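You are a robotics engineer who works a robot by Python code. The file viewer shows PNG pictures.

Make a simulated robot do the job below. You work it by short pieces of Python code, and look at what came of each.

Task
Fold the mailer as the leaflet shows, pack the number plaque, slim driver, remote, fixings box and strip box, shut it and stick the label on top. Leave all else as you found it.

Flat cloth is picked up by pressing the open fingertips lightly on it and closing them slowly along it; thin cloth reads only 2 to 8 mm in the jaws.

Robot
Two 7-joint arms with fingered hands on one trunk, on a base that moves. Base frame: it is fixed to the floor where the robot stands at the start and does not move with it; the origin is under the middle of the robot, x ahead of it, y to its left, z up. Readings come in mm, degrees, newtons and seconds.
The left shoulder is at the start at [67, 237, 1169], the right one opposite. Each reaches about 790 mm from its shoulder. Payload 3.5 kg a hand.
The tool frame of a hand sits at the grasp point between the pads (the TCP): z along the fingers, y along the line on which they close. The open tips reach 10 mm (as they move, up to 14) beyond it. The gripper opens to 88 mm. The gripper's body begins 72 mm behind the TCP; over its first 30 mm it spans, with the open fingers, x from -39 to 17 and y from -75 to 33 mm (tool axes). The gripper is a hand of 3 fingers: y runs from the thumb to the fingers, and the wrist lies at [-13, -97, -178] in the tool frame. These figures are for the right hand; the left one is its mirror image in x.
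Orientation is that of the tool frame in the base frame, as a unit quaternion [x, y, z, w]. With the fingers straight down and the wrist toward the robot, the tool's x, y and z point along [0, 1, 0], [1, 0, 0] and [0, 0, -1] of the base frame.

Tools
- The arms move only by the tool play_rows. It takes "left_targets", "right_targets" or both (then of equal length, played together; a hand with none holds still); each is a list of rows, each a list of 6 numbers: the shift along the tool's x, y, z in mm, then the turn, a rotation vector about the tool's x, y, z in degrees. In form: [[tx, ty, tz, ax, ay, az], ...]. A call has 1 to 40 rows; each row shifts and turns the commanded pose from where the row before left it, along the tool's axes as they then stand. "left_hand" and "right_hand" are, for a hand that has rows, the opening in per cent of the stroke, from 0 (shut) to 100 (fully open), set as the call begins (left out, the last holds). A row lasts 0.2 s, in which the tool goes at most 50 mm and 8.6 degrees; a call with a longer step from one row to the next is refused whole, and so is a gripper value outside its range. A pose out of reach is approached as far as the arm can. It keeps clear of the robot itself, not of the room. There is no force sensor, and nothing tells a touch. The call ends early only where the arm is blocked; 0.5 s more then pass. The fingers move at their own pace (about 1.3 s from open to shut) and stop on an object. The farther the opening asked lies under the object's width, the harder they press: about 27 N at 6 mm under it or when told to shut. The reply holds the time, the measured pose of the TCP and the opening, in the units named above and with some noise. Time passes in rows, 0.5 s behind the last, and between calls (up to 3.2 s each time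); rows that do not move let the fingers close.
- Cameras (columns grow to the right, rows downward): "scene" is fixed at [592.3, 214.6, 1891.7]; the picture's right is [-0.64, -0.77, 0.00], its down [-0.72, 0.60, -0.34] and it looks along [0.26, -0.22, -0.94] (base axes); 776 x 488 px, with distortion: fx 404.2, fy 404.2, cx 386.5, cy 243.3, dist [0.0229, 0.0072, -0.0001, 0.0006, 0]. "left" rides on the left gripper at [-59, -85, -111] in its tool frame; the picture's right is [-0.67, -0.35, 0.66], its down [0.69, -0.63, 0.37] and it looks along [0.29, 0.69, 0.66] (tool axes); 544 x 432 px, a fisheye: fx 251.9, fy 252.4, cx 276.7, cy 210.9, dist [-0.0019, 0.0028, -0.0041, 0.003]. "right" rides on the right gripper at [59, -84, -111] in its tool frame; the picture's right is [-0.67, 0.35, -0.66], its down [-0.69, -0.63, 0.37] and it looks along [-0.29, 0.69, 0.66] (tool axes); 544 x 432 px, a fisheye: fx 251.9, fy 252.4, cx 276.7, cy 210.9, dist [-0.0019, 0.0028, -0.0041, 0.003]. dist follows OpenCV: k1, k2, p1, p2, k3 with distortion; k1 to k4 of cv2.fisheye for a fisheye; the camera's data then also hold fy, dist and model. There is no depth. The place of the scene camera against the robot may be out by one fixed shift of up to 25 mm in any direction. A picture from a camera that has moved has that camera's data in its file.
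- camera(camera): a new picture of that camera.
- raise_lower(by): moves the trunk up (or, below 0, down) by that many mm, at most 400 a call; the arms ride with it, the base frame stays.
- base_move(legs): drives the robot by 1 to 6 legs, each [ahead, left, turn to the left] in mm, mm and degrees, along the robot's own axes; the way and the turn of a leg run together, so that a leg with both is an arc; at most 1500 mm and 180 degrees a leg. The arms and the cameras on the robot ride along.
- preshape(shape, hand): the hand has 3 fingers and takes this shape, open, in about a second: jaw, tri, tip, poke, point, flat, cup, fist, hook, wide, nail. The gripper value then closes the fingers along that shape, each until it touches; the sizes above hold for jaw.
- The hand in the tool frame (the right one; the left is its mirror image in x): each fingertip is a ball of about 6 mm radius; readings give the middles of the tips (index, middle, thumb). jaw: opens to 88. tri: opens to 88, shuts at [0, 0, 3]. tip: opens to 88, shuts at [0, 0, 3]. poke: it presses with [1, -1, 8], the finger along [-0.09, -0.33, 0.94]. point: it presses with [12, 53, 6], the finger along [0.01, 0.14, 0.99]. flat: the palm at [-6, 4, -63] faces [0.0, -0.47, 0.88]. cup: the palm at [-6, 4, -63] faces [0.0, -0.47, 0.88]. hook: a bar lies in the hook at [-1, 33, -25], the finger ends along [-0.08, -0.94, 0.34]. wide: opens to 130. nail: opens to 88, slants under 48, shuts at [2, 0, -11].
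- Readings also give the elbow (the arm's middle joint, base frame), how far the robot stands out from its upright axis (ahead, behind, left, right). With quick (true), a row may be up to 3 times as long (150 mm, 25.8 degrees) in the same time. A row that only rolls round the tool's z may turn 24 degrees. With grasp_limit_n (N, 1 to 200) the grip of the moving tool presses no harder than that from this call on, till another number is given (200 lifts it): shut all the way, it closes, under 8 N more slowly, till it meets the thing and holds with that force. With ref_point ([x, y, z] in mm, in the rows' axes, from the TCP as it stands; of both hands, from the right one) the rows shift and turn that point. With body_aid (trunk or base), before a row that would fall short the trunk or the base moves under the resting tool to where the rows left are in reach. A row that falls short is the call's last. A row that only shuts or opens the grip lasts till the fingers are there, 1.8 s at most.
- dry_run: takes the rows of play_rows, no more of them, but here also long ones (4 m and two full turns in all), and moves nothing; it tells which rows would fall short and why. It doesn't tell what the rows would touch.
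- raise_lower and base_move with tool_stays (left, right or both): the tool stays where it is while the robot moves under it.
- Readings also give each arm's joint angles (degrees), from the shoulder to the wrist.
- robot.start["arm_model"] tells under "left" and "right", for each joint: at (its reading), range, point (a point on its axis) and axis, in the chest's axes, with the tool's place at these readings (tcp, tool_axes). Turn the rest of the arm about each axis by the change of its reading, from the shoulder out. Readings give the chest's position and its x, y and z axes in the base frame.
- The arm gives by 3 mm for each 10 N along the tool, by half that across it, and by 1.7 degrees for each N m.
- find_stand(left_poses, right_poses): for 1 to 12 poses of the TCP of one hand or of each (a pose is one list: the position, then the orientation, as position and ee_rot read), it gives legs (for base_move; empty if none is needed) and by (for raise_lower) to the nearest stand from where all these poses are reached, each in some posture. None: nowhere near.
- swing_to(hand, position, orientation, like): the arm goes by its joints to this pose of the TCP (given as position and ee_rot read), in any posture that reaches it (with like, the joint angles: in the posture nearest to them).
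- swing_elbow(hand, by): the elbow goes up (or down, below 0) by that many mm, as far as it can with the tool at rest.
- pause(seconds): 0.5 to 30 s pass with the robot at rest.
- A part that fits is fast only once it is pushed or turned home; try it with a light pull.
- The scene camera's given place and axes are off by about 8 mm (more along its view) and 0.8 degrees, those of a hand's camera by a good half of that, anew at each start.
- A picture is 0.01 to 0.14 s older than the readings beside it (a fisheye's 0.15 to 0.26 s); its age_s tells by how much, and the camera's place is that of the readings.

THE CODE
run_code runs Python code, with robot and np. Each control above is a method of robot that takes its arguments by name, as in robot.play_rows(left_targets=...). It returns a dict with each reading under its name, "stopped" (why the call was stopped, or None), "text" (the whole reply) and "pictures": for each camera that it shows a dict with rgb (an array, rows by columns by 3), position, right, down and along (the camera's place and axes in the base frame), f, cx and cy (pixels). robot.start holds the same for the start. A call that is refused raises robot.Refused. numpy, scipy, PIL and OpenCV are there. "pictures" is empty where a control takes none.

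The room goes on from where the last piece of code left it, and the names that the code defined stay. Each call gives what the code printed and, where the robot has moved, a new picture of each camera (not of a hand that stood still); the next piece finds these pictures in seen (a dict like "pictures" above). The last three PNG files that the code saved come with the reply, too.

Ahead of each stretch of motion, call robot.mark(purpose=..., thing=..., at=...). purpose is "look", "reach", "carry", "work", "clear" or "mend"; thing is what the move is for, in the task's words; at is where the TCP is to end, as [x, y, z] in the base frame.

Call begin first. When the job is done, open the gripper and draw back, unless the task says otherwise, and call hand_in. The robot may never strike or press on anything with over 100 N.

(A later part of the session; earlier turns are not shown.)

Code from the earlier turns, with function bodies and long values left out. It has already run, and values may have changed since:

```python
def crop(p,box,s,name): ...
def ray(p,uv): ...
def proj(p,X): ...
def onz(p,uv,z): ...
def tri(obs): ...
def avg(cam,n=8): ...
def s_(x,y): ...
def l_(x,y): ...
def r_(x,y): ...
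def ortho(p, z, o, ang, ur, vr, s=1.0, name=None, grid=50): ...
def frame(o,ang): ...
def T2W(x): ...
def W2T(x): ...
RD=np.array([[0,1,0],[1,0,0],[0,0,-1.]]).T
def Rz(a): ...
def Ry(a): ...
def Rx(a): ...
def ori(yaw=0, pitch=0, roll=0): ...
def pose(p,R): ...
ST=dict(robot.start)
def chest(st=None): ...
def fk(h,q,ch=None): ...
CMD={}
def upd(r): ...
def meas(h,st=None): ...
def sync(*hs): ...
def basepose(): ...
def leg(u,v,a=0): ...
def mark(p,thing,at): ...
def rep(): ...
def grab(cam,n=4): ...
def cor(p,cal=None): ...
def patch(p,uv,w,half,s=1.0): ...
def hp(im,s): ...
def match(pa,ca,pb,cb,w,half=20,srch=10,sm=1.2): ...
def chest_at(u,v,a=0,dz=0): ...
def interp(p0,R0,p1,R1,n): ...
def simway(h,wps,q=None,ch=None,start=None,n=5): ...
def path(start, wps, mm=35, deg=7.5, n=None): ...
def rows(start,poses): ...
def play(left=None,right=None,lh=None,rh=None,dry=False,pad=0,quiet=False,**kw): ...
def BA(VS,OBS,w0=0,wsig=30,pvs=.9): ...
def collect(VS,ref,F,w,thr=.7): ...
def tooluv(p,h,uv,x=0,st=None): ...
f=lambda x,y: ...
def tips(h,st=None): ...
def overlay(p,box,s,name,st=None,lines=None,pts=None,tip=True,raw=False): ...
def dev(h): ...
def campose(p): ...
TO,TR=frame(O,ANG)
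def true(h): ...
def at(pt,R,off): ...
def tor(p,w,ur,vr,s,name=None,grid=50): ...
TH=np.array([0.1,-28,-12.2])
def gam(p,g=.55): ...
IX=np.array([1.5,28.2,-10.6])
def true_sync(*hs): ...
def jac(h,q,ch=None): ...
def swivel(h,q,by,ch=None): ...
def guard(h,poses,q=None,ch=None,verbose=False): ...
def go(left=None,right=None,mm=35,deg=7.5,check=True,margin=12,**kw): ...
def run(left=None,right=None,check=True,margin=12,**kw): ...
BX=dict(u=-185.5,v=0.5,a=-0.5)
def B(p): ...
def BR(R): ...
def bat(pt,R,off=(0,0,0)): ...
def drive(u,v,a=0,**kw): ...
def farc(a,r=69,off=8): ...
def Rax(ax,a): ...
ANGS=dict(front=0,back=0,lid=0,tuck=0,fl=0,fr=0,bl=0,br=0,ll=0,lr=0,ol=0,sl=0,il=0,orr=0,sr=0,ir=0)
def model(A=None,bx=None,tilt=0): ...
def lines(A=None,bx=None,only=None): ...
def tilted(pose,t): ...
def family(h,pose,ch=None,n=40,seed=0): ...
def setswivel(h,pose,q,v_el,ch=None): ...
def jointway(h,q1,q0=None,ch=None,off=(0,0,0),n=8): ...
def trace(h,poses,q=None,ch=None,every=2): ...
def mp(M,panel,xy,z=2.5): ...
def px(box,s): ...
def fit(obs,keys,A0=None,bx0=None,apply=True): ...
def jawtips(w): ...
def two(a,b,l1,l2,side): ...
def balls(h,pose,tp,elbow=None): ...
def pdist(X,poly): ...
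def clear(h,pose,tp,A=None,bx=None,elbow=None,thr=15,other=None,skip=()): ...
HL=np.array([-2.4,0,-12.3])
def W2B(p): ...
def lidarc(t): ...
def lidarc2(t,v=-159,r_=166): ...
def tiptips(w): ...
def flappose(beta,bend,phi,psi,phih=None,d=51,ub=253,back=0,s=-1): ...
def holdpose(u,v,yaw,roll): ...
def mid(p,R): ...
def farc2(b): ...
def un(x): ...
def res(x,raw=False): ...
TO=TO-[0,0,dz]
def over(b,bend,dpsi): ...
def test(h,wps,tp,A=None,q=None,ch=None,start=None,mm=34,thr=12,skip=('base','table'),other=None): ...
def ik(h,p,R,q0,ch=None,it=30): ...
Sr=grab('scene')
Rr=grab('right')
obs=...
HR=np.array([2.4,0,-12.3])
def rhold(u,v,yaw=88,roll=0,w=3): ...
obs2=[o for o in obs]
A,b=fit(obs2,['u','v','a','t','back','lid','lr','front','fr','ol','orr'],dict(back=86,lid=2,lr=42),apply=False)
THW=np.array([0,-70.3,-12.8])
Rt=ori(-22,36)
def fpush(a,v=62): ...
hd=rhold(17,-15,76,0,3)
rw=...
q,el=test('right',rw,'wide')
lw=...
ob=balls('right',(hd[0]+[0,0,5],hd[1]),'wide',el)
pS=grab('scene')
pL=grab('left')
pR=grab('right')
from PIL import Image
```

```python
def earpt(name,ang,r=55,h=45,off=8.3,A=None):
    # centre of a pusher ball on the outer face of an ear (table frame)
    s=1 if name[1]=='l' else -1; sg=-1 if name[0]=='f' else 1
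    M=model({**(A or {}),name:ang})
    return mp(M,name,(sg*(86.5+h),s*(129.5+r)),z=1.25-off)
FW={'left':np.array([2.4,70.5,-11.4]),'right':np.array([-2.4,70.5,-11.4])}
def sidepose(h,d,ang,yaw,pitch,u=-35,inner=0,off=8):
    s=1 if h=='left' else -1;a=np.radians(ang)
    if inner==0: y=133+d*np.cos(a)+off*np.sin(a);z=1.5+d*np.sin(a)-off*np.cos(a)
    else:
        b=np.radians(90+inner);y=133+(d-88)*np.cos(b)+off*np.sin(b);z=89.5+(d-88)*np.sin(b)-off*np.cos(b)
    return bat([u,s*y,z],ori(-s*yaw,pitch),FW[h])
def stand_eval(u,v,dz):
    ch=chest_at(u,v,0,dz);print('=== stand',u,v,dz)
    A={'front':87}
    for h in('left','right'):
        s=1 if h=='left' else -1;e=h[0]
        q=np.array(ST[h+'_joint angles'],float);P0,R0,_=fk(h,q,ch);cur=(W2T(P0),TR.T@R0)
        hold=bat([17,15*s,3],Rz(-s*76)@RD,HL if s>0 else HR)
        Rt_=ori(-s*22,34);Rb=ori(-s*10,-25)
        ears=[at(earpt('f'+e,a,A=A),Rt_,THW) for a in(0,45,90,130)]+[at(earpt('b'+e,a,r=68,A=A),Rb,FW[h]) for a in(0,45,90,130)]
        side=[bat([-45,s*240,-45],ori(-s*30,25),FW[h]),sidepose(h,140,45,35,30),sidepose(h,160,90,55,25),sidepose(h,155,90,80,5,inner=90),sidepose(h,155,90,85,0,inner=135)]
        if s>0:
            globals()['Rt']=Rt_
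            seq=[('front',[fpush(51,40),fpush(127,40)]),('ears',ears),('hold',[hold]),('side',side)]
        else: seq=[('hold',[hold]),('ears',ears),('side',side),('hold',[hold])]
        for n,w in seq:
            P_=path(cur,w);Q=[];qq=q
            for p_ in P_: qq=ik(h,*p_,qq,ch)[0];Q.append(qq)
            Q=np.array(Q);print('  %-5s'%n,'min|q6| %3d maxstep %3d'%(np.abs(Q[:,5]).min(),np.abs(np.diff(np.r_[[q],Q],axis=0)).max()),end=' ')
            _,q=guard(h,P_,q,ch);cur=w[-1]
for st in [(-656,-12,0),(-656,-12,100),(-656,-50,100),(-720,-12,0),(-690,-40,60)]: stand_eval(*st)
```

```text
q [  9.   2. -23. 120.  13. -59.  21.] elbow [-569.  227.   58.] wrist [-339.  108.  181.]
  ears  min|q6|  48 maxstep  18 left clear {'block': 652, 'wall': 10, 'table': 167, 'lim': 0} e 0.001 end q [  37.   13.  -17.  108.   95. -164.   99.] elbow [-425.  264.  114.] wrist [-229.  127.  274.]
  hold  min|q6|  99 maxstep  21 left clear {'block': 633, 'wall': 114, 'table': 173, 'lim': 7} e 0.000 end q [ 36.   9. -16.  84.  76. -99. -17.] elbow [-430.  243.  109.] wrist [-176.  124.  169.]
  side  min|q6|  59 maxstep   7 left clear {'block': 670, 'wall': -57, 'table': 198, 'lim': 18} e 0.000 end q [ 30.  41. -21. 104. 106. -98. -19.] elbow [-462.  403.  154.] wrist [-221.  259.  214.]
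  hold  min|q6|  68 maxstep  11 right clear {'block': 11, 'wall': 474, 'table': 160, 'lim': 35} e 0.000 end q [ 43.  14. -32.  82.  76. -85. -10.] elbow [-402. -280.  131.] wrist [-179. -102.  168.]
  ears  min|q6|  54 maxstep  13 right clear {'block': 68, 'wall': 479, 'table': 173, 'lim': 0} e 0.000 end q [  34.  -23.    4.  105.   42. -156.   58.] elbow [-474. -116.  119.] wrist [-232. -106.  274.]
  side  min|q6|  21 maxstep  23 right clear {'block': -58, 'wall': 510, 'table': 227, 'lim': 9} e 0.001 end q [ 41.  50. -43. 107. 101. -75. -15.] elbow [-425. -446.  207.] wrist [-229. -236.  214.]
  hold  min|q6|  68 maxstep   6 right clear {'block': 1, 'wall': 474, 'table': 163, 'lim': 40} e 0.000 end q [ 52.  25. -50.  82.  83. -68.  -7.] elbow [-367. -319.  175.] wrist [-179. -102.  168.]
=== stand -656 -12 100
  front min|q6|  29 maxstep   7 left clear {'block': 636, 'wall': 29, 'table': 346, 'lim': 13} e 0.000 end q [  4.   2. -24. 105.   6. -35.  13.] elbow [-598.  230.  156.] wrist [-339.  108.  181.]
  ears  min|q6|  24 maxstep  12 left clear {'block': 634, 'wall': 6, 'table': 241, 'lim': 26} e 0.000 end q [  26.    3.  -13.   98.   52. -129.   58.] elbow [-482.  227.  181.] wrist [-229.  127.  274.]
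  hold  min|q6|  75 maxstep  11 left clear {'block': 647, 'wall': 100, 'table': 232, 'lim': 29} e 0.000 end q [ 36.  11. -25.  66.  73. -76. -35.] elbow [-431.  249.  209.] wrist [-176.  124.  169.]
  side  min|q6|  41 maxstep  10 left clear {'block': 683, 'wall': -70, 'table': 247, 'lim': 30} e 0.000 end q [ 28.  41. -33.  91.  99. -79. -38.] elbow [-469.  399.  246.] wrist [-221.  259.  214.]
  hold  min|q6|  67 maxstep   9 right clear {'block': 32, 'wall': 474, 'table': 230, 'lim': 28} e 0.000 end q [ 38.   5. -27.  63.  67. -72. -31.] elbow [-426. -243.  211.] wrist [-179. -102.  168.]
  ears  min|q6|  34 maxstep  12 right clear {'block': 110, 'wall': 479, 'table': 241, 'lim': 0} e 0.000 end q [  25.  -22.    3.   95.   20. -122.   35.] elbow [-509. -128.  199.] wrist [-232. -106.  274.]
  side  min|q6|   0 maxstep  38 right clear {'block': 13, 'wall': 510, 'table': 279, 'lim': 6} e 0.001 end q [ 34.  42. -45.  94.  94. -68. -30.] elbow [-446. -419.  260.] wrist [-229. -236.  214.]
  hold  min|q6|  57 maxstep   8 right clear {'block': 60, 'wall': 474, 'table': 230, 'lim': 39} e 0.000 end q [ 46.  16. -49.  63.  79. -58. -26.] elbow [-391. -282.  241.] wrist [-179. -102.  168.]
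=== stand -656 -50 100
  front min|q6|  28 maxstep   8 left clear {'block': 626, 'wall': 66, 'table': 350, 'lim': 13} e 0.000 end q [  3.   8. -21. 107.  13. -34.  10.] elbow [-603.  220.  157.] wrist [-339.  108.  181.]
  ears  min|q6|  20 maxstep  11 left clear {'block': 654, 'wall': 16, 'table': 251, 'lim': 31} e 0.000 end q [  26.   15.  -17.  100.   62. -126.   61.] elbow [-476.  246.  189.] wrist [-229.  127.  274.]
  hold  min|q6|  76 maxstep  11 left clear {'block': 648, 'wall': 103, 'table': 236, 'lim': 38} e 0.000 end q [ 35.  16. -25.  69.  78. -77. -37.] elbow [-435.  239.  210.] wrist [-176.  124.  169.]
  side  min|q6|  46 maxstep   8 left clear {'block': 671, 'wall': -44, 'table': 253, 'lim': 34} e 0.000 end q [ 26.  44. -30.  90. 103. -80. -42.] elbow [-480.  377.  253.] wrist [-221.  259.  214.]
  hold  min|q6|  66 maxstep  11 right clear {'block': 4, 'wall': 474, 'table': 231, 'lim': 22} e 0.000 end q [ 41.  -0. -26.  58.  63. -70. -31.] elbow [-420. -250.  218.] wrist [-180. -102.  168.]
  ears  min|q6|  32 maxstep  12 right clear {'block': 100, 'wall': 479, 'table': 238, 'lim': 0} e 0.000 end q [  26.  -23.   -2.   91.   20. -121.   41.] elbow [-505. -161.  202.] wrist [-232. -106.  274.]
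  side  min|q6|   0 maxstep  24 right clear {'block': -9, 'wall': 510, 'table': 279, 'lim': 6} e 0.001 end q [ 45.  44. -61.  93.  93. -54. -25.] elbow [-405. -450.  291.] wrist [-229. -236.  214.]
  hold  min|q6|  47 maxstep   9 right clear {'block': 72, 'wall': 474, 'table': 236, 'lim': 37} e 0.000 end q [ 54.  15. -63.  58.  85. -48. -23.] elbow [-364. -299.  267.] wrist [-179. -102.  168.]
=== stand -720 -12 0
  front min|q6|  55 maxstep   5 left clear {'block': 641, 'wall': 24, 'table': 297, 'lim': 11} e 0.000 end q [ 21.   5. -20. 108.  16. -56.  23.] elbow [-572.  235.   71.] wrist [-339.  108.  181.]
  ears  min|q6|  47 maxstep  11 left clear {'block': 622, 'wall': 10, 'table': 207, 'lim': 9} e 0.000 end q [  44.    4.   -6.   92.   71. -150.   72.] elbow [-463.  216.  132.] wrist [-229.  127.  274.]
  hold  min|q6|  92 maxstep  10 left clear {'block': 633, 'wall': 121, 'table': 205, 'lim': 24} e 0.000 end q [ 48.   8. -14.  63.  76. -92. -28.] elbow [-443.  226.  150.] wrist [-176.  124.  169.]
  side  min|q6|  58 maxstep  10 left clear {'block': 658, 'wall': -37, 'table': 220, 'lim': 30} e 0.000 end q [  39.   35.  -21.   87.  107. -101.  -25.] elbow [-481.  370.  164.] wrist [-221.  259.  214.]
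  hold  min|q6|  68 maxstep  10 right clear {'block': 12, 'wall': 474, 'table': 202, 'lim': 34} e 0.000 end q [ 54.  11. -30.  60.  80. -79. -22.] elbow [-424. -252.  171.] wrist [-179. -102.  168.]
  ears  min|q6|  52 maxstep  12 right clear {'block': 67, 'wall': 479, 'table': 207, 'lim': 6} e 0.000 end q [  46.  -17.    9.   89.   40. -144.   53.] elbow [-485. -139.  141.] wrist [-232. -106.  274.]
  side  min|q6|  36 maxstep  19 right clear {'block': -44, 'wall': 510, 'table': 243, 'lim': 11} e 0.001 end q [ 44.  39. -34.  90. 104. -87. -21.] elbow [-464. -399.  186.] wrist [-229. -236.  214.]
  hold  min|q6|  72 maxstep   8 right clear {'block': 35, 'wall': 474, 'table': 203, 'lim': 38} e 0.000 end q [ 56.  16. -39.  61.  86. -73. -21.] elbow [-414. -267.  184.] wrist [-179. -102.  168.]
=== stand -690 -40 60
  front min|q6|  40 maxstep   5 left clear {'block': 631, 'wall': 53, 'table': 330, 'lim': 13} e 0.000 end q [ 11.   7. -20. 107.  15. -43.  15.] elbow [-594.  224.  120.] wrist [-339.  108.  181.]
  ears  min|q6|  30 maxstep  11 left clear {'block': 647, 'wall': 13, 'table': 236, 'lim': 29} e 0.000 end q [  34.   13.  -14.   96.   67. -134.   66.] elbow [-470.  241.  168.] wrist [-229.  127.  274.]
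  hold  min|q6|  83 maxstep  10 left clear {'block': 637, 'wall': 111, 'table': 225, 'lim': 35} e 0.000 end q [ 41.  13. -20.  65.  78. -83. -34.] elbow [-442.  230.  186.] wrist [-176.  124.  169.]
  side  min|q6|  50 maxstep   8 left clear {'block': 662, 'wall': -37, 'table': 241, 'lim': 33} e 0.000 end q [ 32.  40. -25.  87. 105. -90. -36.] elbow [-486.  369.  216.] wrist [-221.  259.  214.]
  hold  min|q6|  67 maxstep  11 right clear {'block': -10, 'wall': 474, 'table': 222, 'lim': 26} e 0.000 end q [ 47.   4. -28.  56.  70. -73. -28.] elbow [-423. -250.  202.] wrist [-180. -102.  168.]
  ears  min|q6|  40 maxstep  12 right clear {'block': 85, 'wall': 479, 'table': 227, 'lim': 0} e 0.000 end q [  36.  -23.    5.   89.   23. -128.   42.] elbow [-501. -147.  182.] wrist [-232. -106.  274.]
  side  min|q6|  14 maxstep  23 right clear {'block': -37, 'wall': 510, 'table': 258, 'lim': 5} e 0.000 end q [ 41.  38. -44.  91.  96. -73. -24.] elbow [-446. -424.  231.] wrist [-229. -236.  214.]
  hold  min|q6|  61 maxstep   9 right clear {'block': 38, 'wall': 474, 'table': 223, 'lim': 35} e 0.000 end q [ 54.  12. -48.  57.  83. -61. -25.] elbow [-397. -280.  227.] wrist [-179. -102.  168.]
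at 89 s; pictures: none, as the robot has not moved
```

```python
hd=rhold(17,-12,76,0,1)
mark('reach','mailer base',hd[0])
r=robot.raise_lower(by=90);upd(r);print(r['stopped'])
r=robot.preshape(shape='wide',hand='right');upd(r)
true_sync();rep()
c,C=chest();print(W2T(c),np.degrees(np.arcsin(-C[2,0])))
```

```text
None
t 91.6 stopped None base [-655.8  -12.2   -0.6] chest z 1253.6
left [-263.8  302.   119.2]  err [-0.5  0.  -0.1] rot [0. 0. 0.] w 129.3 wide elbow [-649.  391.  221.] q [ -6.  33.  -2. 123.  44. -79.  40.]
    tips [[-5.6, 69.6, -12.1], [10.2, 71.2, -11.5], [-0.2, -70.3, -13.3]] -> [[-196.1, 295.5, 139.2], [-194.2, 311.2, 138.6], [-335.1, 303.1, 124.4]]
right [-157.9 -183.8  266.5]  err [ 1.  -0.7 -0.3] rot [0. 0. 0.] w 129.1 wide elbow [-512. -398.  235.] q [  21.   30.   -2.   94.  130.  -84. -129.]
    tips [[5.0, 69.7, -12.2], [-8.5, 67.6, -9.1], [-0.7, -70.5, -11.6]] -> [[-211.3, -137.5, 260.2], [-206.5, -135.6, 273.2], [-122.9, -245.8, 271.9]]
[-674.08159821  -13.2609807   474.66786607] 2.5963873322091855
at 92 s; pictures: scene, right, left
```

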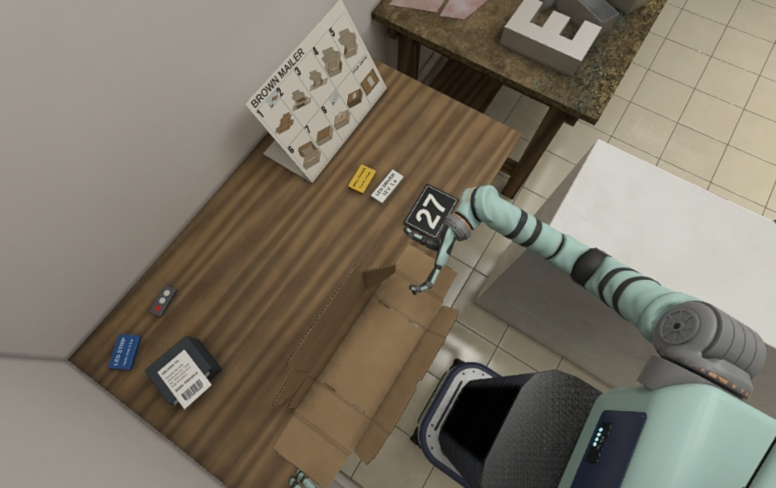

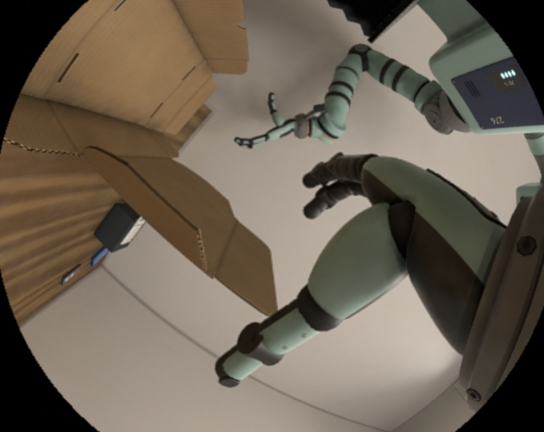

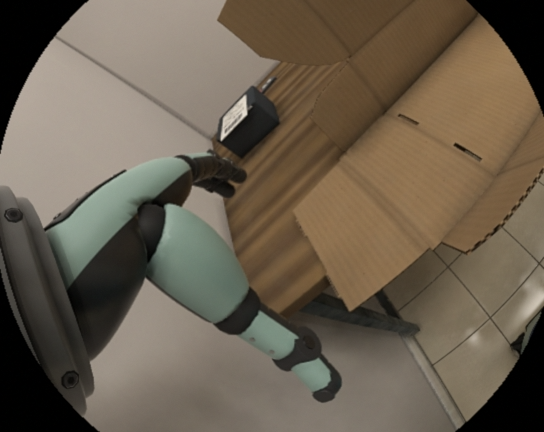

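```python
pL2=grab('left');pR2=grab('right')
im=Image.fromarray(pL['rgb']).crop((330,250,544,432)).resize((1070,910),Image.LANCZOS);im.save('a.png')
Image.fromarray(gam(pR2['rgb']) if False else pR2['rgb']).resize((1088,864),Image.LANCZOS).save('b.png')
for uv in [(411,335),(430,372),(459,428)]:
    print(uv,W2T(onz(cor(pL),uv,0)).round())
print({k:ST[k] for k in ST if 'stand' in k or 'out' in k or 'reach' in k})
print(ST['text'])
```

```text
(411, 335) [[-186.  419. -779.]]
(430, 372) [[-337.  432. -779.]]
(459, 428) [[-567.  443. -779.]]
{'stands out': [547.0, 260.0, 475.0, 449.0], "left joints allow a turn about the tool's z of": [280.0, -60.0], "right joints allow a turn about the tool's z of": [340.0, -290.0]}
clock: 0.0
left_position: [556.8, 161.5, 1089.4]
left_ee_rot: [0.707, 0.707, -0.001, -0.001]
left_gripper_width: 87.6
left_shape: jaw
left_fingertips: [[-5.0, 48.2, 2.0], [9.7, 50.3, 3.0], [0.5, -50.5, 1.4]]
left_joint angles: [69.8, -14.5, 27.1, 104.1, 37.3, -155.4, 50.8]
left_elbow: [309.1, 118.2, 1032.4]
right_position: [498.8, -298.8, 990.5]
right_ee_rot: [0.708, 0.707, 0.0, 0.0]
right_gripper_width: 87.5
right_shape: jaw
right_fingertips: [[5.0, 49.1, 2.4], [-9.3, 50.2, 3.2], [-0.4, -50.7, 0.9]]
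right_joint angles: [40.8, 9.1, 22.1, 120.1, 77.4, -160.6, 63.4]
right_elbow: [247.6, -270.7, 928.6]
trunk travel left (down, up): [-239.0, 215.0]
robot x, y, heading: [0.2, 3.1, 0.1]
stands out: [621.0, 260.0, 318.0, 365.0]
chest position: [11.0, -0.1, 1162.1]
chest axes: [[0.992, 0.0001, -0.1265], [0.0, 1.0, 0.0007], [0.1265, -0.0007, 0.992]]
at 92 s; pictures: a.png, b.png
```

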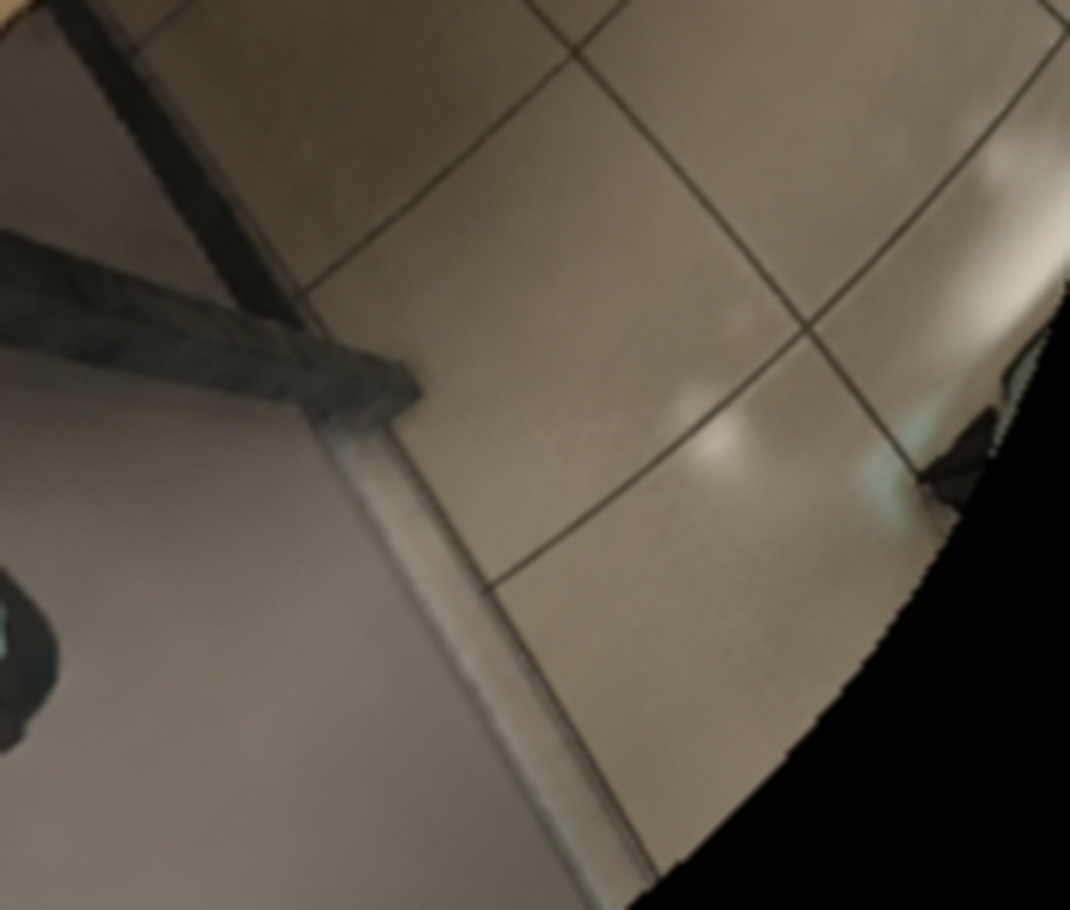

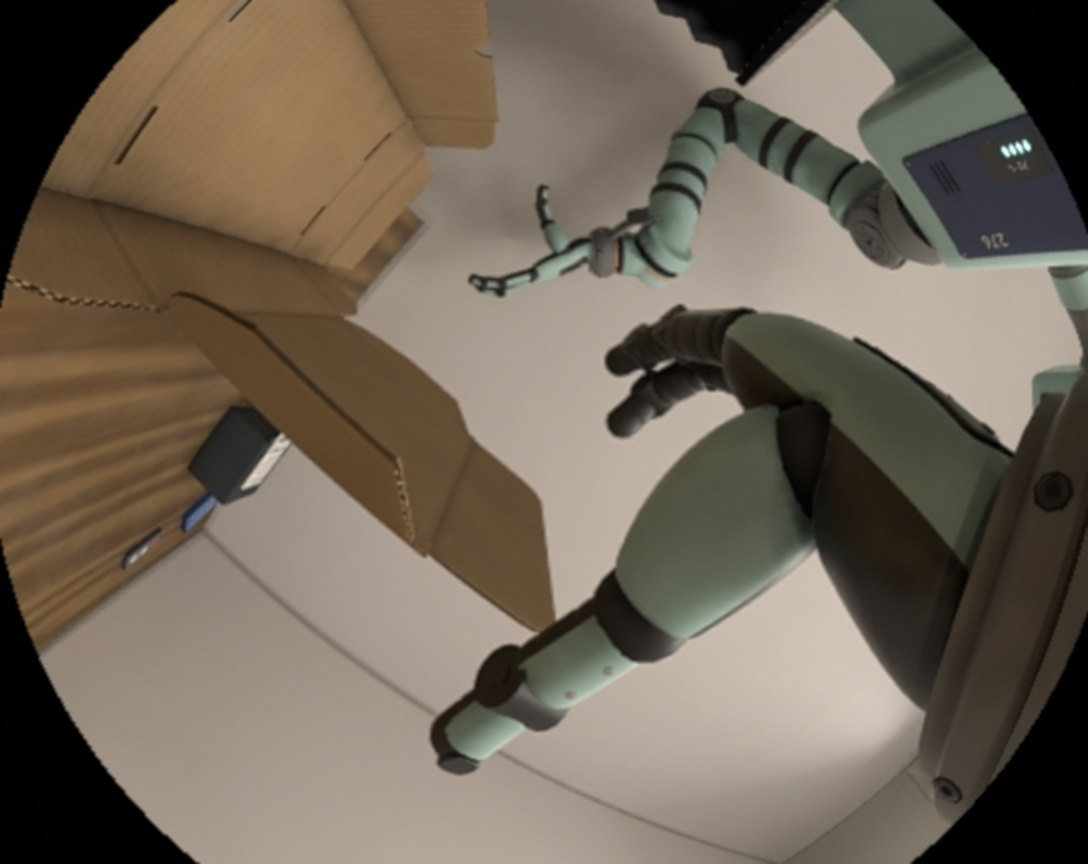

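```python
def chest_at(u,v,a=0,dz=None):
    c,C=chest();b=basepose();R0=TR@Rz(b[2]);off=R0.T@(c-T2W([b[0],b[1],0]));Cl=R0.T@C
    R=TR@Rz(a)
    if dz is not None:
        t=dz/90;off=np.array([10.5-28.8*t,0,362+dz]);off[2]+=(474.7-362-90)*t if False else 0;off[2]=off0z+dz;Cl=Ry(7.27-4.67*t)
    return T2W([u,v,0])+R@off,R@Cl
off0z=1162.1-TO[2];print(off0z,W2T(chest()[0]))
```

```text
383.1678660680283 [-674.08159821  -13.2609807   474.66786607]
at 92 s; pictures: none, as the robot has not moved
```

```python
ql=swivel('left',ST['left_joint angles'],-30);print(ql.round(),ik('left',*CMD['left'],ql)[2].round())
Rt=ori(-18,32)
hd=rhold(17,-12,76,0,1)
up=lambda P,d:(P[0]+np.array([0,0,d]),P[1])
rw=[(np.array([-195,-110,215.]),ori(85,22)),up(hd,70),up(hd,14),(hd[0],hd[1],8)]
print(np.round(CMD['right'][1],2))
qr,er=test('right',rw,'wide')
f0=fpush(51,45)
lw=[(f0[0]+np.array([-8,95,25]),Rt),(f0[0]+np.array([-14,20,0]),Rt),(f0[0]+np.array([-5,0,0]),Rt)]
ql2,el=test('left',lw,'wide',q=ql)
trace('left',path(CMD['left'],lw),ql)
trace('right',path(CMD['right'],rw))
oth=balls('right',hd,'wide',er)
for a in (51,70,80,90,105,118,127):
    P_=fpush(a,45);ql2,e,el,wr=ik('left',*P_,ql2);print(a,clear('left',P_,'wide',dict(front=a),elbow=el,other=oth,thr=25),clear('right',hd,'wide',dict(front=a),elbow=er,skip=('base','table')),ql2.round())
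```

```text
[ -6.  19.   6. 123.  45. -85.  29.] [-650.  329.  189.]
[[-0.08 -0.62  0.78]
 [-0.12  0.78  0.61]
 [-0.99 -0.04 -0.14]]
21 rows {'wrist/lr': 4}
right clear {'block': 47, 'wall': 473, 'table': 264, 'lim': 31} e 0.001 end q [ 48.   9. -50.  44.  88. -53. -41.] elbow [-404. -245.  274.] wrist [-180. -100.  165.]
9 rows {}
left clear {'block': 588, 'wall': 49, 'table': 422, 'lim': 16} e 0.000 end q [-19.  -7. -23. 110.   3. -28.  -2.] elbow [-720.  180.  186.] wrist [-443.  104.  173.]
   0 [-267.  268.  115.] q [ -9.  16.   2. 125.  39. -75.  23.] el [-670.  314.  186.] wr [-396.  294.  270.] e 0.000
   2 [-275.  201.  107.] q [-15.  12.  -7. 125.  28. -55.  13.] el [-704.  288.  185.] wr [-425.  246.  236.] e 0.000
   4 [-282.  133.   99.] q [-19.  10. -17. 121.  19. -34.   3.] el [-724.  271.  187.] wr [-446.  200.  199.] e 0.000
   6 [-287.   69.   77.] q [-20.  -1. -22. 114.   8. -29.  -1.] el [-728.  210.  185.] wr [-451.  135.  177.] e 0.000
   7 [-279.   37.   73.] q [-19.  -7. -23. 110.   3. -28.  -2.] el [-720.  180.  186.] wr [-443.  104.  173.] e 0.000
   0 [-162. -177.  262.] q [  21.   31.   -4.   95.  127.  -81. -121.] el [-513. -400.  240.] wr [-239. -357.  314.] e 0.000
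   2 [-168. -165.  254.] q [  22.   35.   -9.   98.  122.  -76. -104.] el [-508. -412.  250.] wr [-241. -340.  326.] e 0.000
   4 [-174. -152.  245.] q [ 25.  38. -14.  99. 119. -73. -87.] el [-497. -421.  263.] wr [-237. -322.  337.] e 0.000
   6 [-180. -140.  236.] q [ 29.  40. -20.  99. 117. -71. -71.] el [-481. -426.  278.] wr [-229. -305.  344.] e 0.000
   8 [-186. -128.  228.] q [ 33.  41. -25.  97. 118. -71. -55.] el [-464. -426.  292.] wr [-217. -289.  347.] e 0.000
   10 [-192. -116.  219.] q [ 38.  42. -31.  93. 120. -72. -42.] el [-446. -421.  305.] wr [-203. -273.  346.] e 0.000
   12 [-190.  -89.  185.] q [ 41.  38. -37.  89. 113. -70. -33.] el [-429. -400.  303.] wr [-194. -236.  324.] e 0.000
   14 [-179.  -51.  129.] q [ 44.  30. -44.  81. 100. -66. -28.] el [-412. -359.  294.] wr [-189. -178.  287.] e 0.000
   16 [-169.  -12.   74.] q [ 48.  20. -50.  68.  89. -62. -23.] el [-397. -304.  288.] wr [-182. -118.  247.] e 0.000
   18 [-167.   -2.   10.] q [ 48.  12. -51.  51.  87. -55. -35.] el [-401. -260.  276.] wr [-180. -100.  186.] e 0.000
   20 [-167.   -2.  -11.] q [ 48.   9. -50.  44.  88. -53. -41.] el [-404. -245.  274.] wr [-180. -100.  165.] e 0.001
51 {'thumb/front': 12} {'wrist/lr': 14} [-18.  -5. -23. 110.   5. -29.  -2.]
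70 {'thumb/front': 10} {'wrist/lr': 14} [-13.  -6. -21. 109.   6. -33.  -1.]
80 {'thumb/front': 7} {'wrist/lr': 14} [-10.  -7. -20. 108.   7. -35.  -0.]
90 {'thumb/front': 1} {'cam/front': 12, 'wrist/lr': 14} [ -7.  -7. -19. 106.   8. -35.   0.]
105 {'thumb/front': 1} {'cam/front': 4, 'wrist/lr': 14} [ -3.  -7. -17. 103.   9. -36.   1.]
118 {'thumb/front': 1} {'wrist/lr': 14} [ -1.  -7. -16. 100.   9. -35.   1.]
127 {'thumb/front': 1, 'middle/lid': 23} {'wrist/lr': 14} [  1.  -7. -15.  97.   9. -34.   1.]
at 92 s; pictures: none, as the robot has not moved
```

```python
hd=rhold(13,-10,76,0,0.5)
rw=[(np.array([-205,-110,215.]),ori(85,22)),(hd[0]+np.array([-12,0,70]),hd[1]),up(hd,14),(hd[0],hd[1],8)]
qr,er=test('right',rw,'wide')
mark('reach','front wall',f0[0])
r=robot.swing_elbow(hand='left',by=-30);upd(r);print(W2T(ST['left_elbow']).round())
PR=path(CMD['right'],rw);PL=path(CMD['left'],lw,n=15)
run(left=PL,right=PR)
```

```text
21 rows {}
right clear {'block': 47, 'wall': 471, 'table': 263, 'lim': 31} e 0.001 end q [ 47.   9. -50.  46.  87. -53. -40.] elbow [-406. -247.  271.] wrist [-184.  -98.  165.]
[-650.  334.  192.]
left clear {'block': 590, 'wall': 41, 'table': 417, 'lim': 16} e 0.000 end q [-19.  -6. -23. 110.   2. -28.  -1.] elbow [-719.  182.  186.] wrist [-443.  104.  173.]
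right clear {'block': 47, 'wall': 471, 'table': 264, 'lim': 31} e 0.001 end q [ 47.   9. -50.  45.  87. -53. -40.] elbow [-407. -245.  272.] wrist [-184.  -98.  165.]
dry 21 rows ok
t 97.7 stopped None base [-655.8  -12.2   -0.6] chest z 1254.7
left [-279.5   37.4   75.5]  err [-0.3  0.3  2.1] rot [-0.1 -0.1  0. ] w 129.3 wide elbow [-713.  199.  182.] q [-18.  -3. -26. 111.  -3. -29.   9.]
    tips [[-5.6, 69.6, -12.1], [10.2, 71.2, -11.5], [-0.2, -70.3, -13.3]] -> [[-231.2, 15.9, 122.7], [-224.7, 30.4, 123.0], [-342.9, 57.7, 49.4]]
right [-167.9    0.5   -3.8]  err [2.6 0.2 8. ] rot [ 0.1 -0.7 -0.1] w 129.7 wide elbow [-404. -254.  273.] q [ 47.  10. -50.  49.  86. -53. -38.]
    tips [[5.2, 70.7, -11.8], [-9.0, 71.4, -12.1], [0.6, -70.8, -13.5]] -> [[-154.7, 69.9, 9.0], [-140.8, 66.9, 9.5], [-187.1, -67.9, 8.5]]
at 98 s; pictures: scene, right, left
```

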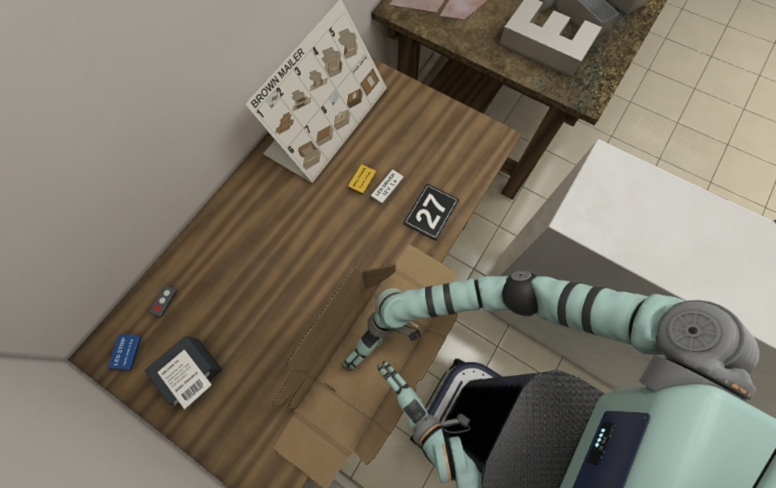

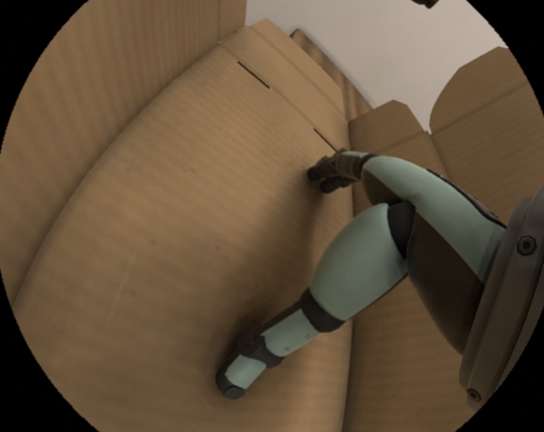

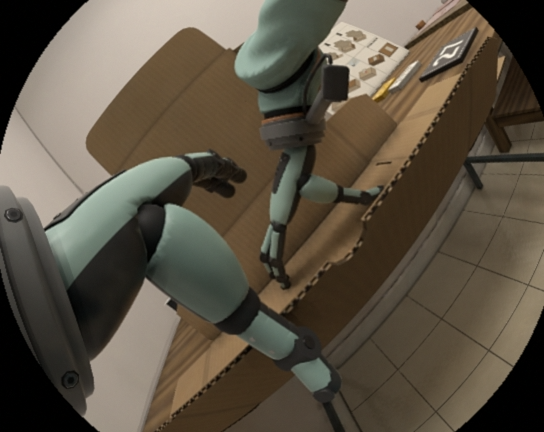

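```python
oth=balls('right',meas('right'),'wide',W2T(ST['right_elbow']))
for a in (95,105,115,129): print(a,clear('right',meas('right'),'wide',dict(front=a),skip=('base','table'),thr=20),clear('left',fpush(a,45),'wide',dict(front=a),other=oth,thr=25))
wp=[fpush(a,45) for a in (51,62,72,80,90,100,110,120,127)]
mark('work','front wall',wp[-1][0])
go(left=wp,mm=11)
pS=grab('scene');pL=grab('left');pR=grab('right')
A=dict(front=127)
overlay(pL,(0,0,544,432),2,'l.png',lines=lines(A,only=['front','fl','fr','base','back']))
overlay(pR,(0,0,544,432),2,'r.png',lines=lines(A,only=['front','fl','fr','base','back']))
overlay(pS,(250,220,500,488),4,'s.png',lines=lines(A));
```

```text
95 {'cam/front': 10, 'wrist/lr': 18} {'thumb/front': 1}
105 {'cam/front': 10, 'wrist/lr': 18} {'thumb/front': 1}
115 {'wrist/lr': 18} {'thumb/front': 1}
129 {'wrist/lr': 18} {'thumb/front': 1, 'middle/lid': 21}
left clear {'block': 611, 'wall': 158, 'table': 362, 'lim': 20} e 0.001 end q [  3.  -2. -19.  96.   4. -33.  11.] elbow [-608.  205.  175.] wrist [-338.  105.  185.]
dry 10 rows ok
t 100.1 stopped None base [-655.8  -12.2   -0.6] chest z 1255.1
left [-176.5   36.1   87.9]  err [-0.8  0.8  2.1] rot [-0.1 -0.1  0.2] w 129.1 wide elbow [-590.  241.  173.] q [  6.   5. -26.  98.  -3. -36.  29.]
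    tips [[-5.6, 69.6, -12.1], [10.2, 71.2, -11.5], [-1.4, -71.4, -14.0]] -> [[-128.6, 13.9, 135.1], [-121.9, 28.3, 135.4], [-241.2, 56.7, 61.8]]
right [-168.4    1.    -4.2]  err [2.1 0.7 7.6] rot [ 0.6 -0.7 -0.1] w 129.8 wide elbow [-403. -252.  271.] q [ 47.  10. -50.  49.  86. -53. -38.]
    tips [[5.2, 70.7, -11.8], [-9.0, 71.4, -12.1], [0.6, -70.8, -13.5]] -> [[-155.2, 70.3, 9.2], [-141.3, 67.3, 9.6], [-187.6, -67.5, 7.6]]
at 100 s; pictures: scene, left, l.png, r.png, s.png
```

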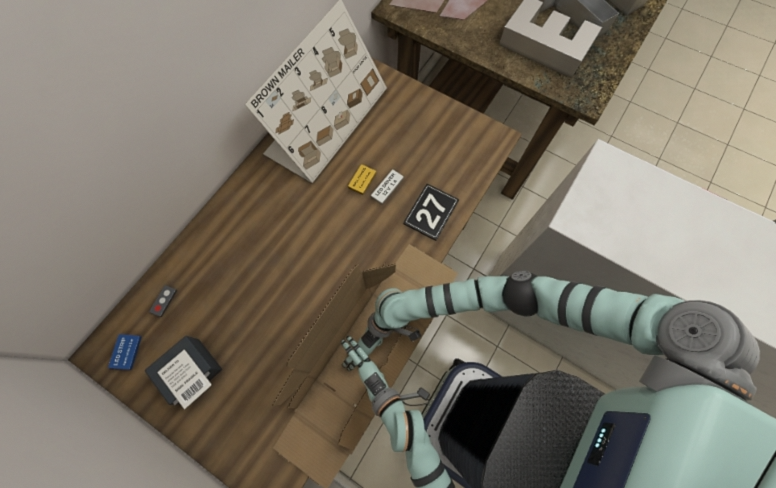

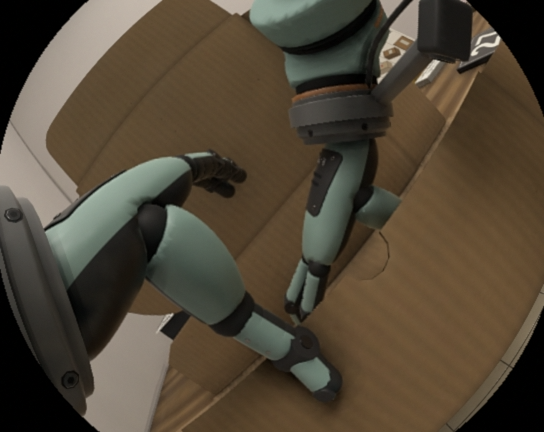

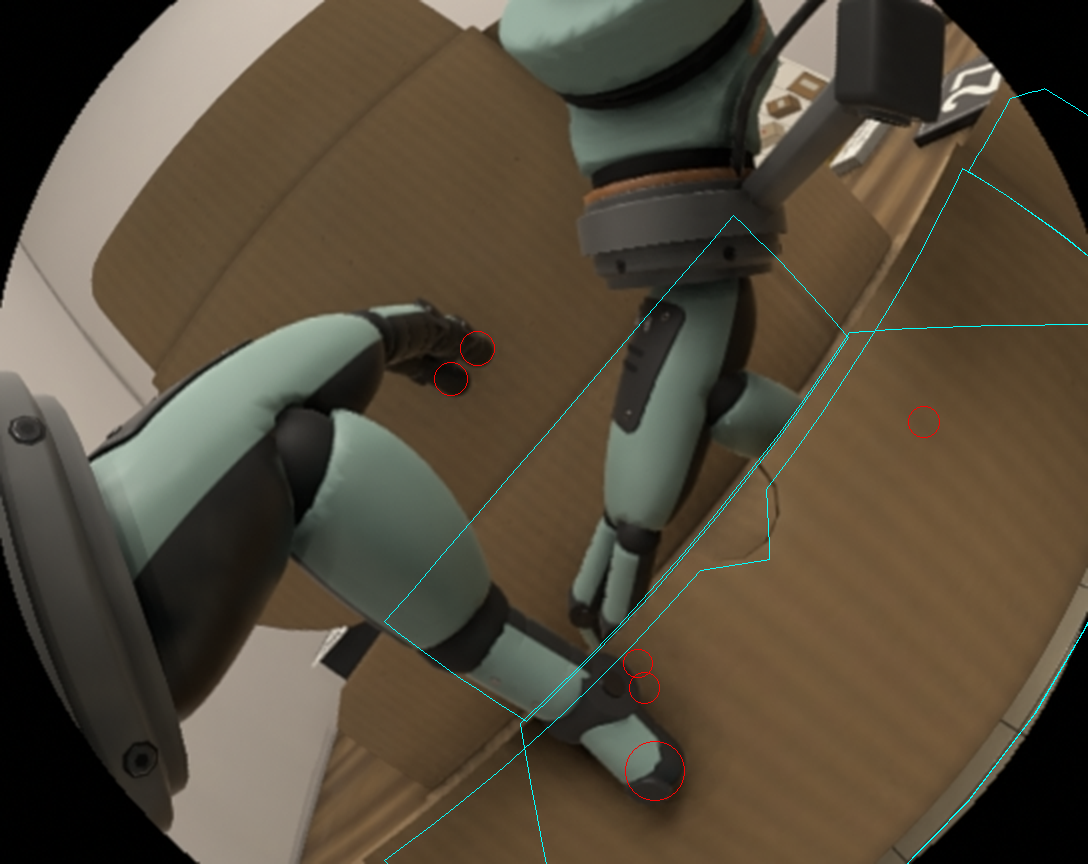

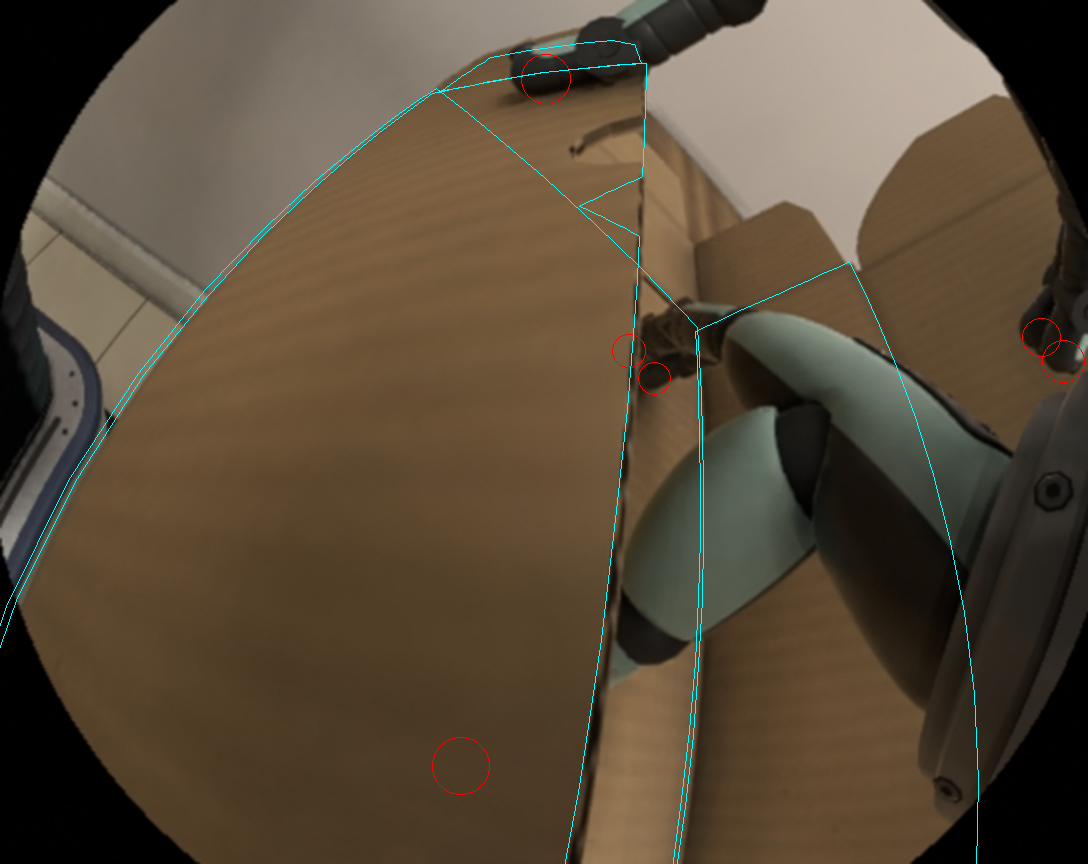

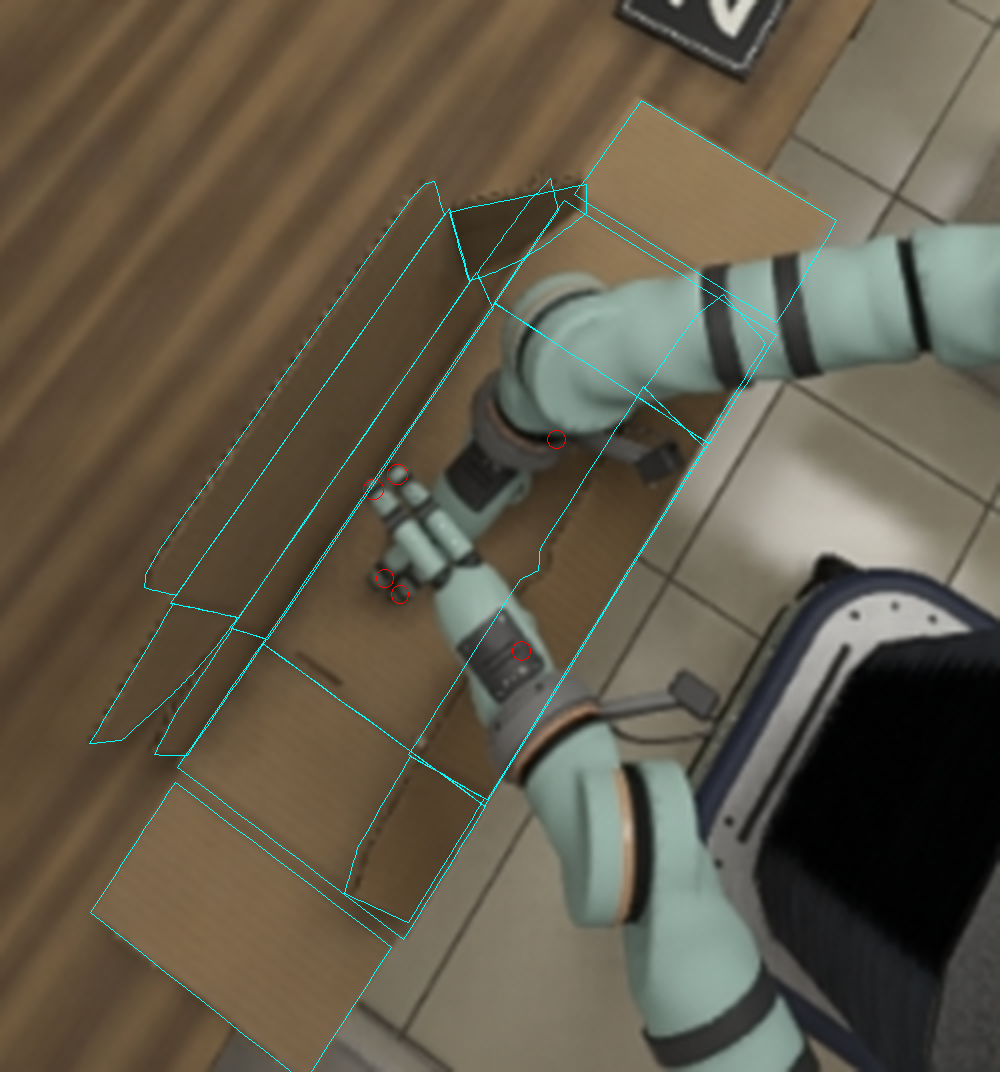

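```python
def gap(h,pose,tp,poly):
    Bs=balls(h,pose,tp);X=np.array([b[1] for b in Bs]);r=np.array([b[2] for b in Bs]);d=pdist(X,poly)-r-1;i=d.argmin();return d[i],Bs[i][0]
def touch(h,R,off,tp,panel,xy,A,side=-1,want=0.5):
    # hand pose whose point 'off' faces panel point xy, just touching (side -1: outer face)
    M=model(A)
    for z in np.arange(60,0,-.5):
        P_=at(mp(M,panel,xy,z=1.25+side*z),R,off);g,n=gap(h,P_,tp,M[panel])
        if g<=want: break
    return P_
def earpose(name,ang,R,off,r=58,hh=50,A=None,tp='wide'):
    s=1 if name[1]=='l' else -1; sg=-1 if name[0]=='f' else 1
    return touch('left' if s>0 else 'right',BR(R),off,tp,name,(sg*(86.5+hh),s*(129.5+r)),{**(A or {}),name:ang})
ANGS['front']=86.5
oth=balls('right',meas('right'),'wide',W2T(ST['right_elbow']))
sh=lambda P,d:(P[0]+np.array(d,float),P[1])
angs=(0,22,45,68,90,110,124,134);yw=(-18,-22,-28,-34,-37,-37,-37,-37)
E1=[earpose('fl',a,ori(y,32),THW) for a,y in zip(angs,yw)]
rel=[fpush(a,45) for a in (110,95)]+[sh(fpush(85,60),[-8,0,-4]),sh(E1[0],[-9,0,0])]
q=np.array(ST['left_joint angles'])
for a,P_ in zip(angs,E1):
    q,e,el,wr=ik('left',*P_,q);print(a,W2B(P_[0]+P_[1]@THW).round(),clear('left',P_,'wide',dict(fl=a),elbow=el,other=oth,thr=22),q.round(),el.round())
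angs2=(0,22,45,68,90,110,124,134)
E2=[earpose('bl',a,ori(-5,-25),FW['left'],r=66,hh=48,A=dict(fl=92)) for a in angs2]
for a,P_ in zip(angs2,E2):
    q,e,el,wr=ik('left',*P_,q);print(a,W2B(P_[0]+P_[1]@FW['left']).round(),clear('left',P_,'wide',dict(fl=92,bl=a),elbow=el,other=oth,thr=22),q.round(),el.round())
```

```text
0 [-97. 187.  51.] {'thumb/fl': 0, 'thumbbase/fl': 16} [ -3.  29. -22. 107.  11. -25.  28.] [-639.  366.  206.]
22 [-75. 186.  52.] {'thumb/fl': 0, 'thumbbase/fl': 17} [  3.  33. -26. 102.  15. -23.  27.] [-607.  383.  217.]
45 [-54. 176.  54.] {'thumb/fl': 0, 'thumbbase/fl': 17} [ 11.  38. -33.  98.  21. -18.  26.] [-568.  398.  234.]
68 [-39. 158.  55.] {'middle/lid': 20, 'thumb/fl': 0, 'thumbbase/fl': 17} [ 18.  41. -41.  94.  25. -13.  25.] [-531.  404.  252.]
90 [-32. 137.  55.] {'middle/lid': 17, 'thumb/fl': 0, 'thumbbase/fl': 16} [ 22.  40. -45.  92.  26. -13.  24.] [-513.  397.  255.]
110 [-33. 116.  55.] {'middle/lid': 18, 'thumb/fl': 0, 'thumbbase/fl': 15} [ 22.  36. -44.  92.  25. -15.  24.] [-513.  382.  244.]
124 [-38. 103.  55.] {'thumb/fl': 0, 'thumbbase/fl': 15} [ 21.  34. -43.  93.  23. -18.  24.] [-518.  372.  236.]
134 [-42.  96.  54.] {'thumb/fl': 0, 'thumbbase/fl': 15} [ 20.  33. -43.  94.  22. -19.  24.] [-521.  366.  231.]
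0 [ 99. 196.  48.] {'index/bl': 0, 'middle/bl': 1, 'palm/ll': 6, 'index/ll': 8, 'flange/ll': 17} [ 43.  35. -41.  72.  74. -91.  54.] [-416.  355.  303.]
22 [ 76. 195.  51.] {'index/bl': 0, 'middle/bl': 6, 'index/ll': 19} [ 40.  38. -41.  80.  74. -93.  58.] [-431.  371.  299.]
45 [ 54. 185.  53.] {'index/bl': 0, 'middle/bl': 11} [ 37.  39. -42.  87.  74. -95.  63.] [-442.  380.  294.]
68 [ 36. 167.  55.] {'index/bl': 0, 'middle/bl': 14} [ 36.  39. -43.  92.  74. -98.  69.] [-447.  380.  290.]
90 [ 26. 146.  56.] {'index/bl': 0, 'middle/bl': 16} [  36.   37.  -45.   94.   73. -100.   73.] [-446.  372.  285.]
110 [ 24. 123.  56.] {'index/bl': 0, 'middle/bl': 14} [  38.   35.  -46.   94.   72. -102.   76.] [-439.  358.  282.]
124 [ 28. 106.  56.] {'thumb/front': 20, 'index/bl': 0, 'middle/bl': 12} [  39.   32.  -47.   92.   72. -102.   77.] [-432.  346.  280.]
134 [33. 95. 55.] {'thumb/front': 19, 'index/bl': 0, 'middle/bl': 10} [  40.   30.  -48.   90.   71. -102.   77.] [-426.  335.  280.]
at 100 s; pictures: none, as the robot has not moved
```

```python
def widetips(pc):
    w=1.3*pc;y=6+w*.497;z=3-15.3*max(0,(y-40)/30.5)**1.6
    return ([5,y,z],[-9,y,z],[0,-y-.3,z-.5])
W55=widetips(55);print(W55);T55=np.array(W55[2])
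q=np.array(ST['left_joint angles'])
E1=[earpose('fl',a,ori(2,16),T55,tp=W55) for a in angs]
rel=[fpush(110,45),fpush(95,45),sh(fpush(85,70),[-12,0,-3]),sh(E1[0],[-9,0,0])]
q,el=test('left',rel,W55,A=dict(front=86.5),start=fpush(85,45),other=oth) if False else test('left',rel[2:],W55,start=rel[1],other=oth)
for a,P_ in zip(angs,E1):
    q,e,el,wr=ik('left',*P_,q);print(a,W2B(P_[0]+P_[1]@T55).round(),clear('left',P_,W55,dict(fl=a),elbow=el,other=oth,thr=22),q.round(),el.round())
E2=[earpose('bl',a,ori(8,-25),FW['left'],r=70 if a<30 else 66,hh=48,A=dict(fl=92)) for a in angs2]
for a,P_ in zip(angs2,E2):
    q,e,el,wr=ik('left',*P_,q);print(a,W2B(P_[0]+P_[1]@FW['left']).round(),clear('left',P_,'wide',dict(fl=92,bl=a),elbow=el,other=oth,thr=22),q.round(),el.round())
```

```text
([5, 41.5355, 2.871822616772983], [-9, 41.5355, 2.871822616772983], [0, -41.835499999999996, 2.371822616772983])
6 rows {'thumb/front': -8, 'thumb/fl': 0}
left clear {'block': 670, 'wall': 87, 'table': 398, 'lim': 29} e 0.000 end q [ -8.  10. -13. 114.   8. -60.  35.] elbow [-669.  277.  178.] wrist [-391.  211.  209.]
0 [-97. 187.  51.] {'thumb/fl': 0, 'thumbbase/fl': 19} [ -7.  10. -12. 113.   9. -60.  35.] [-660.  277.  178.]
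22 [-75. 186.  52.] {'thumb/fl': 0, 'thumbbase/fl': 19} [ -3.  10. -12. 109.   9. -60.  35.] [-637.  275.  177.]
45 [-54. 176.  54.] {'thumb/fl': 0, 'thumbbase/fl': 19} [  1.   8. -12. 106.   9. -61.  36.] [-616.  267.  176.]
68 [-39. 158.  55.] {'thumb/fl': 0, 'thumbbase/fl': 18} [  4.   6. -12. 103.   6. -61.  37.] [-600.  253.  176.]
90 [-32. 138.  55.] {'thumb/fl': 0, 'thumbbase/fl': 18} [  6.   3. -13. 101.   3. -62.  38.] [-592.  238.  177.]
110 [-32. 119.  55.] {'thumb/fl': 0, 'thumbbase/fl': 18} [  6.   1. -15. 100.   0. -62.  39.] [-591.  225.  177.]
124 [-36. 106.  55.] {'thumb/fl': 0, 'thumbbase/fl': 18} [  6.  -1. -16. 100.  -2. -62.  40.] [-594.  216.  177.]
134 [-40.  97.  54.] {'thumb/fl': 0, 'thumbbase/fl': 18} [  5.  -2. -17. 100.  -4. -62.  41.] [-598.  210.  176.]
0 [100. 200.  48.] {'index/bl': 3, 'middle/bl': 0, 'palm/ll': 4, 'index/ll': 7, 'flange/ll': 17} [  35.   -2.   13.   72.   29. -110.   41.] [-449.  205.  236.]
22 [ 73. 198.  51.] {'index/bl': 0, 'middle/bl': 3, 'index/ll': 21} [  30.   -4.   14.   81.   29. -115.   42.] [-473.  195.  221.]
45 [ 53. 184.  53.] {'index/bl': 0, 'middle/bl': 8} [  27.   -8.   12.   87.   28. -118.   43.] [-492.  181.  213.]
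68 [ 35. 167.  55.] {'index/bl': 0, 'middle/bl': 12} [  24.  -11.   11.   91.   27. -120.   44.] [-508.  166.  208.]
90 [ 26. 144.  56.] {'thumb/front': 21, 'index/bl': 0, 'middle/bl': 15} [  22.  -13.    8.   93.   25. -121.   46.] [-518.  153.  207.]
110 [ 24. 122.  56.] {'thumb/front': 21, 'index/bl': 0, 'middle/bl': 16} [  22.  -15.    6.   92.   23. -120.   48.] [-520.  142.  209.]
124 [ 28. 106.  56.] {'thumb/front': 20, 'index/bl': 0, 'middle/bl': 15} [  23.  -16.    5.   90.   22. -119.   50.] [-517.  137.  212.]
134 [33. 95. 55.] {'thumb/front': 19, 'index/bl': 0, 'middle/bl': 13} [  24.  -16.    4.   88.   21. -118.   51.] [-513.  134.  215.]
at 100 s; pictures: none, as the robot has not moved
```

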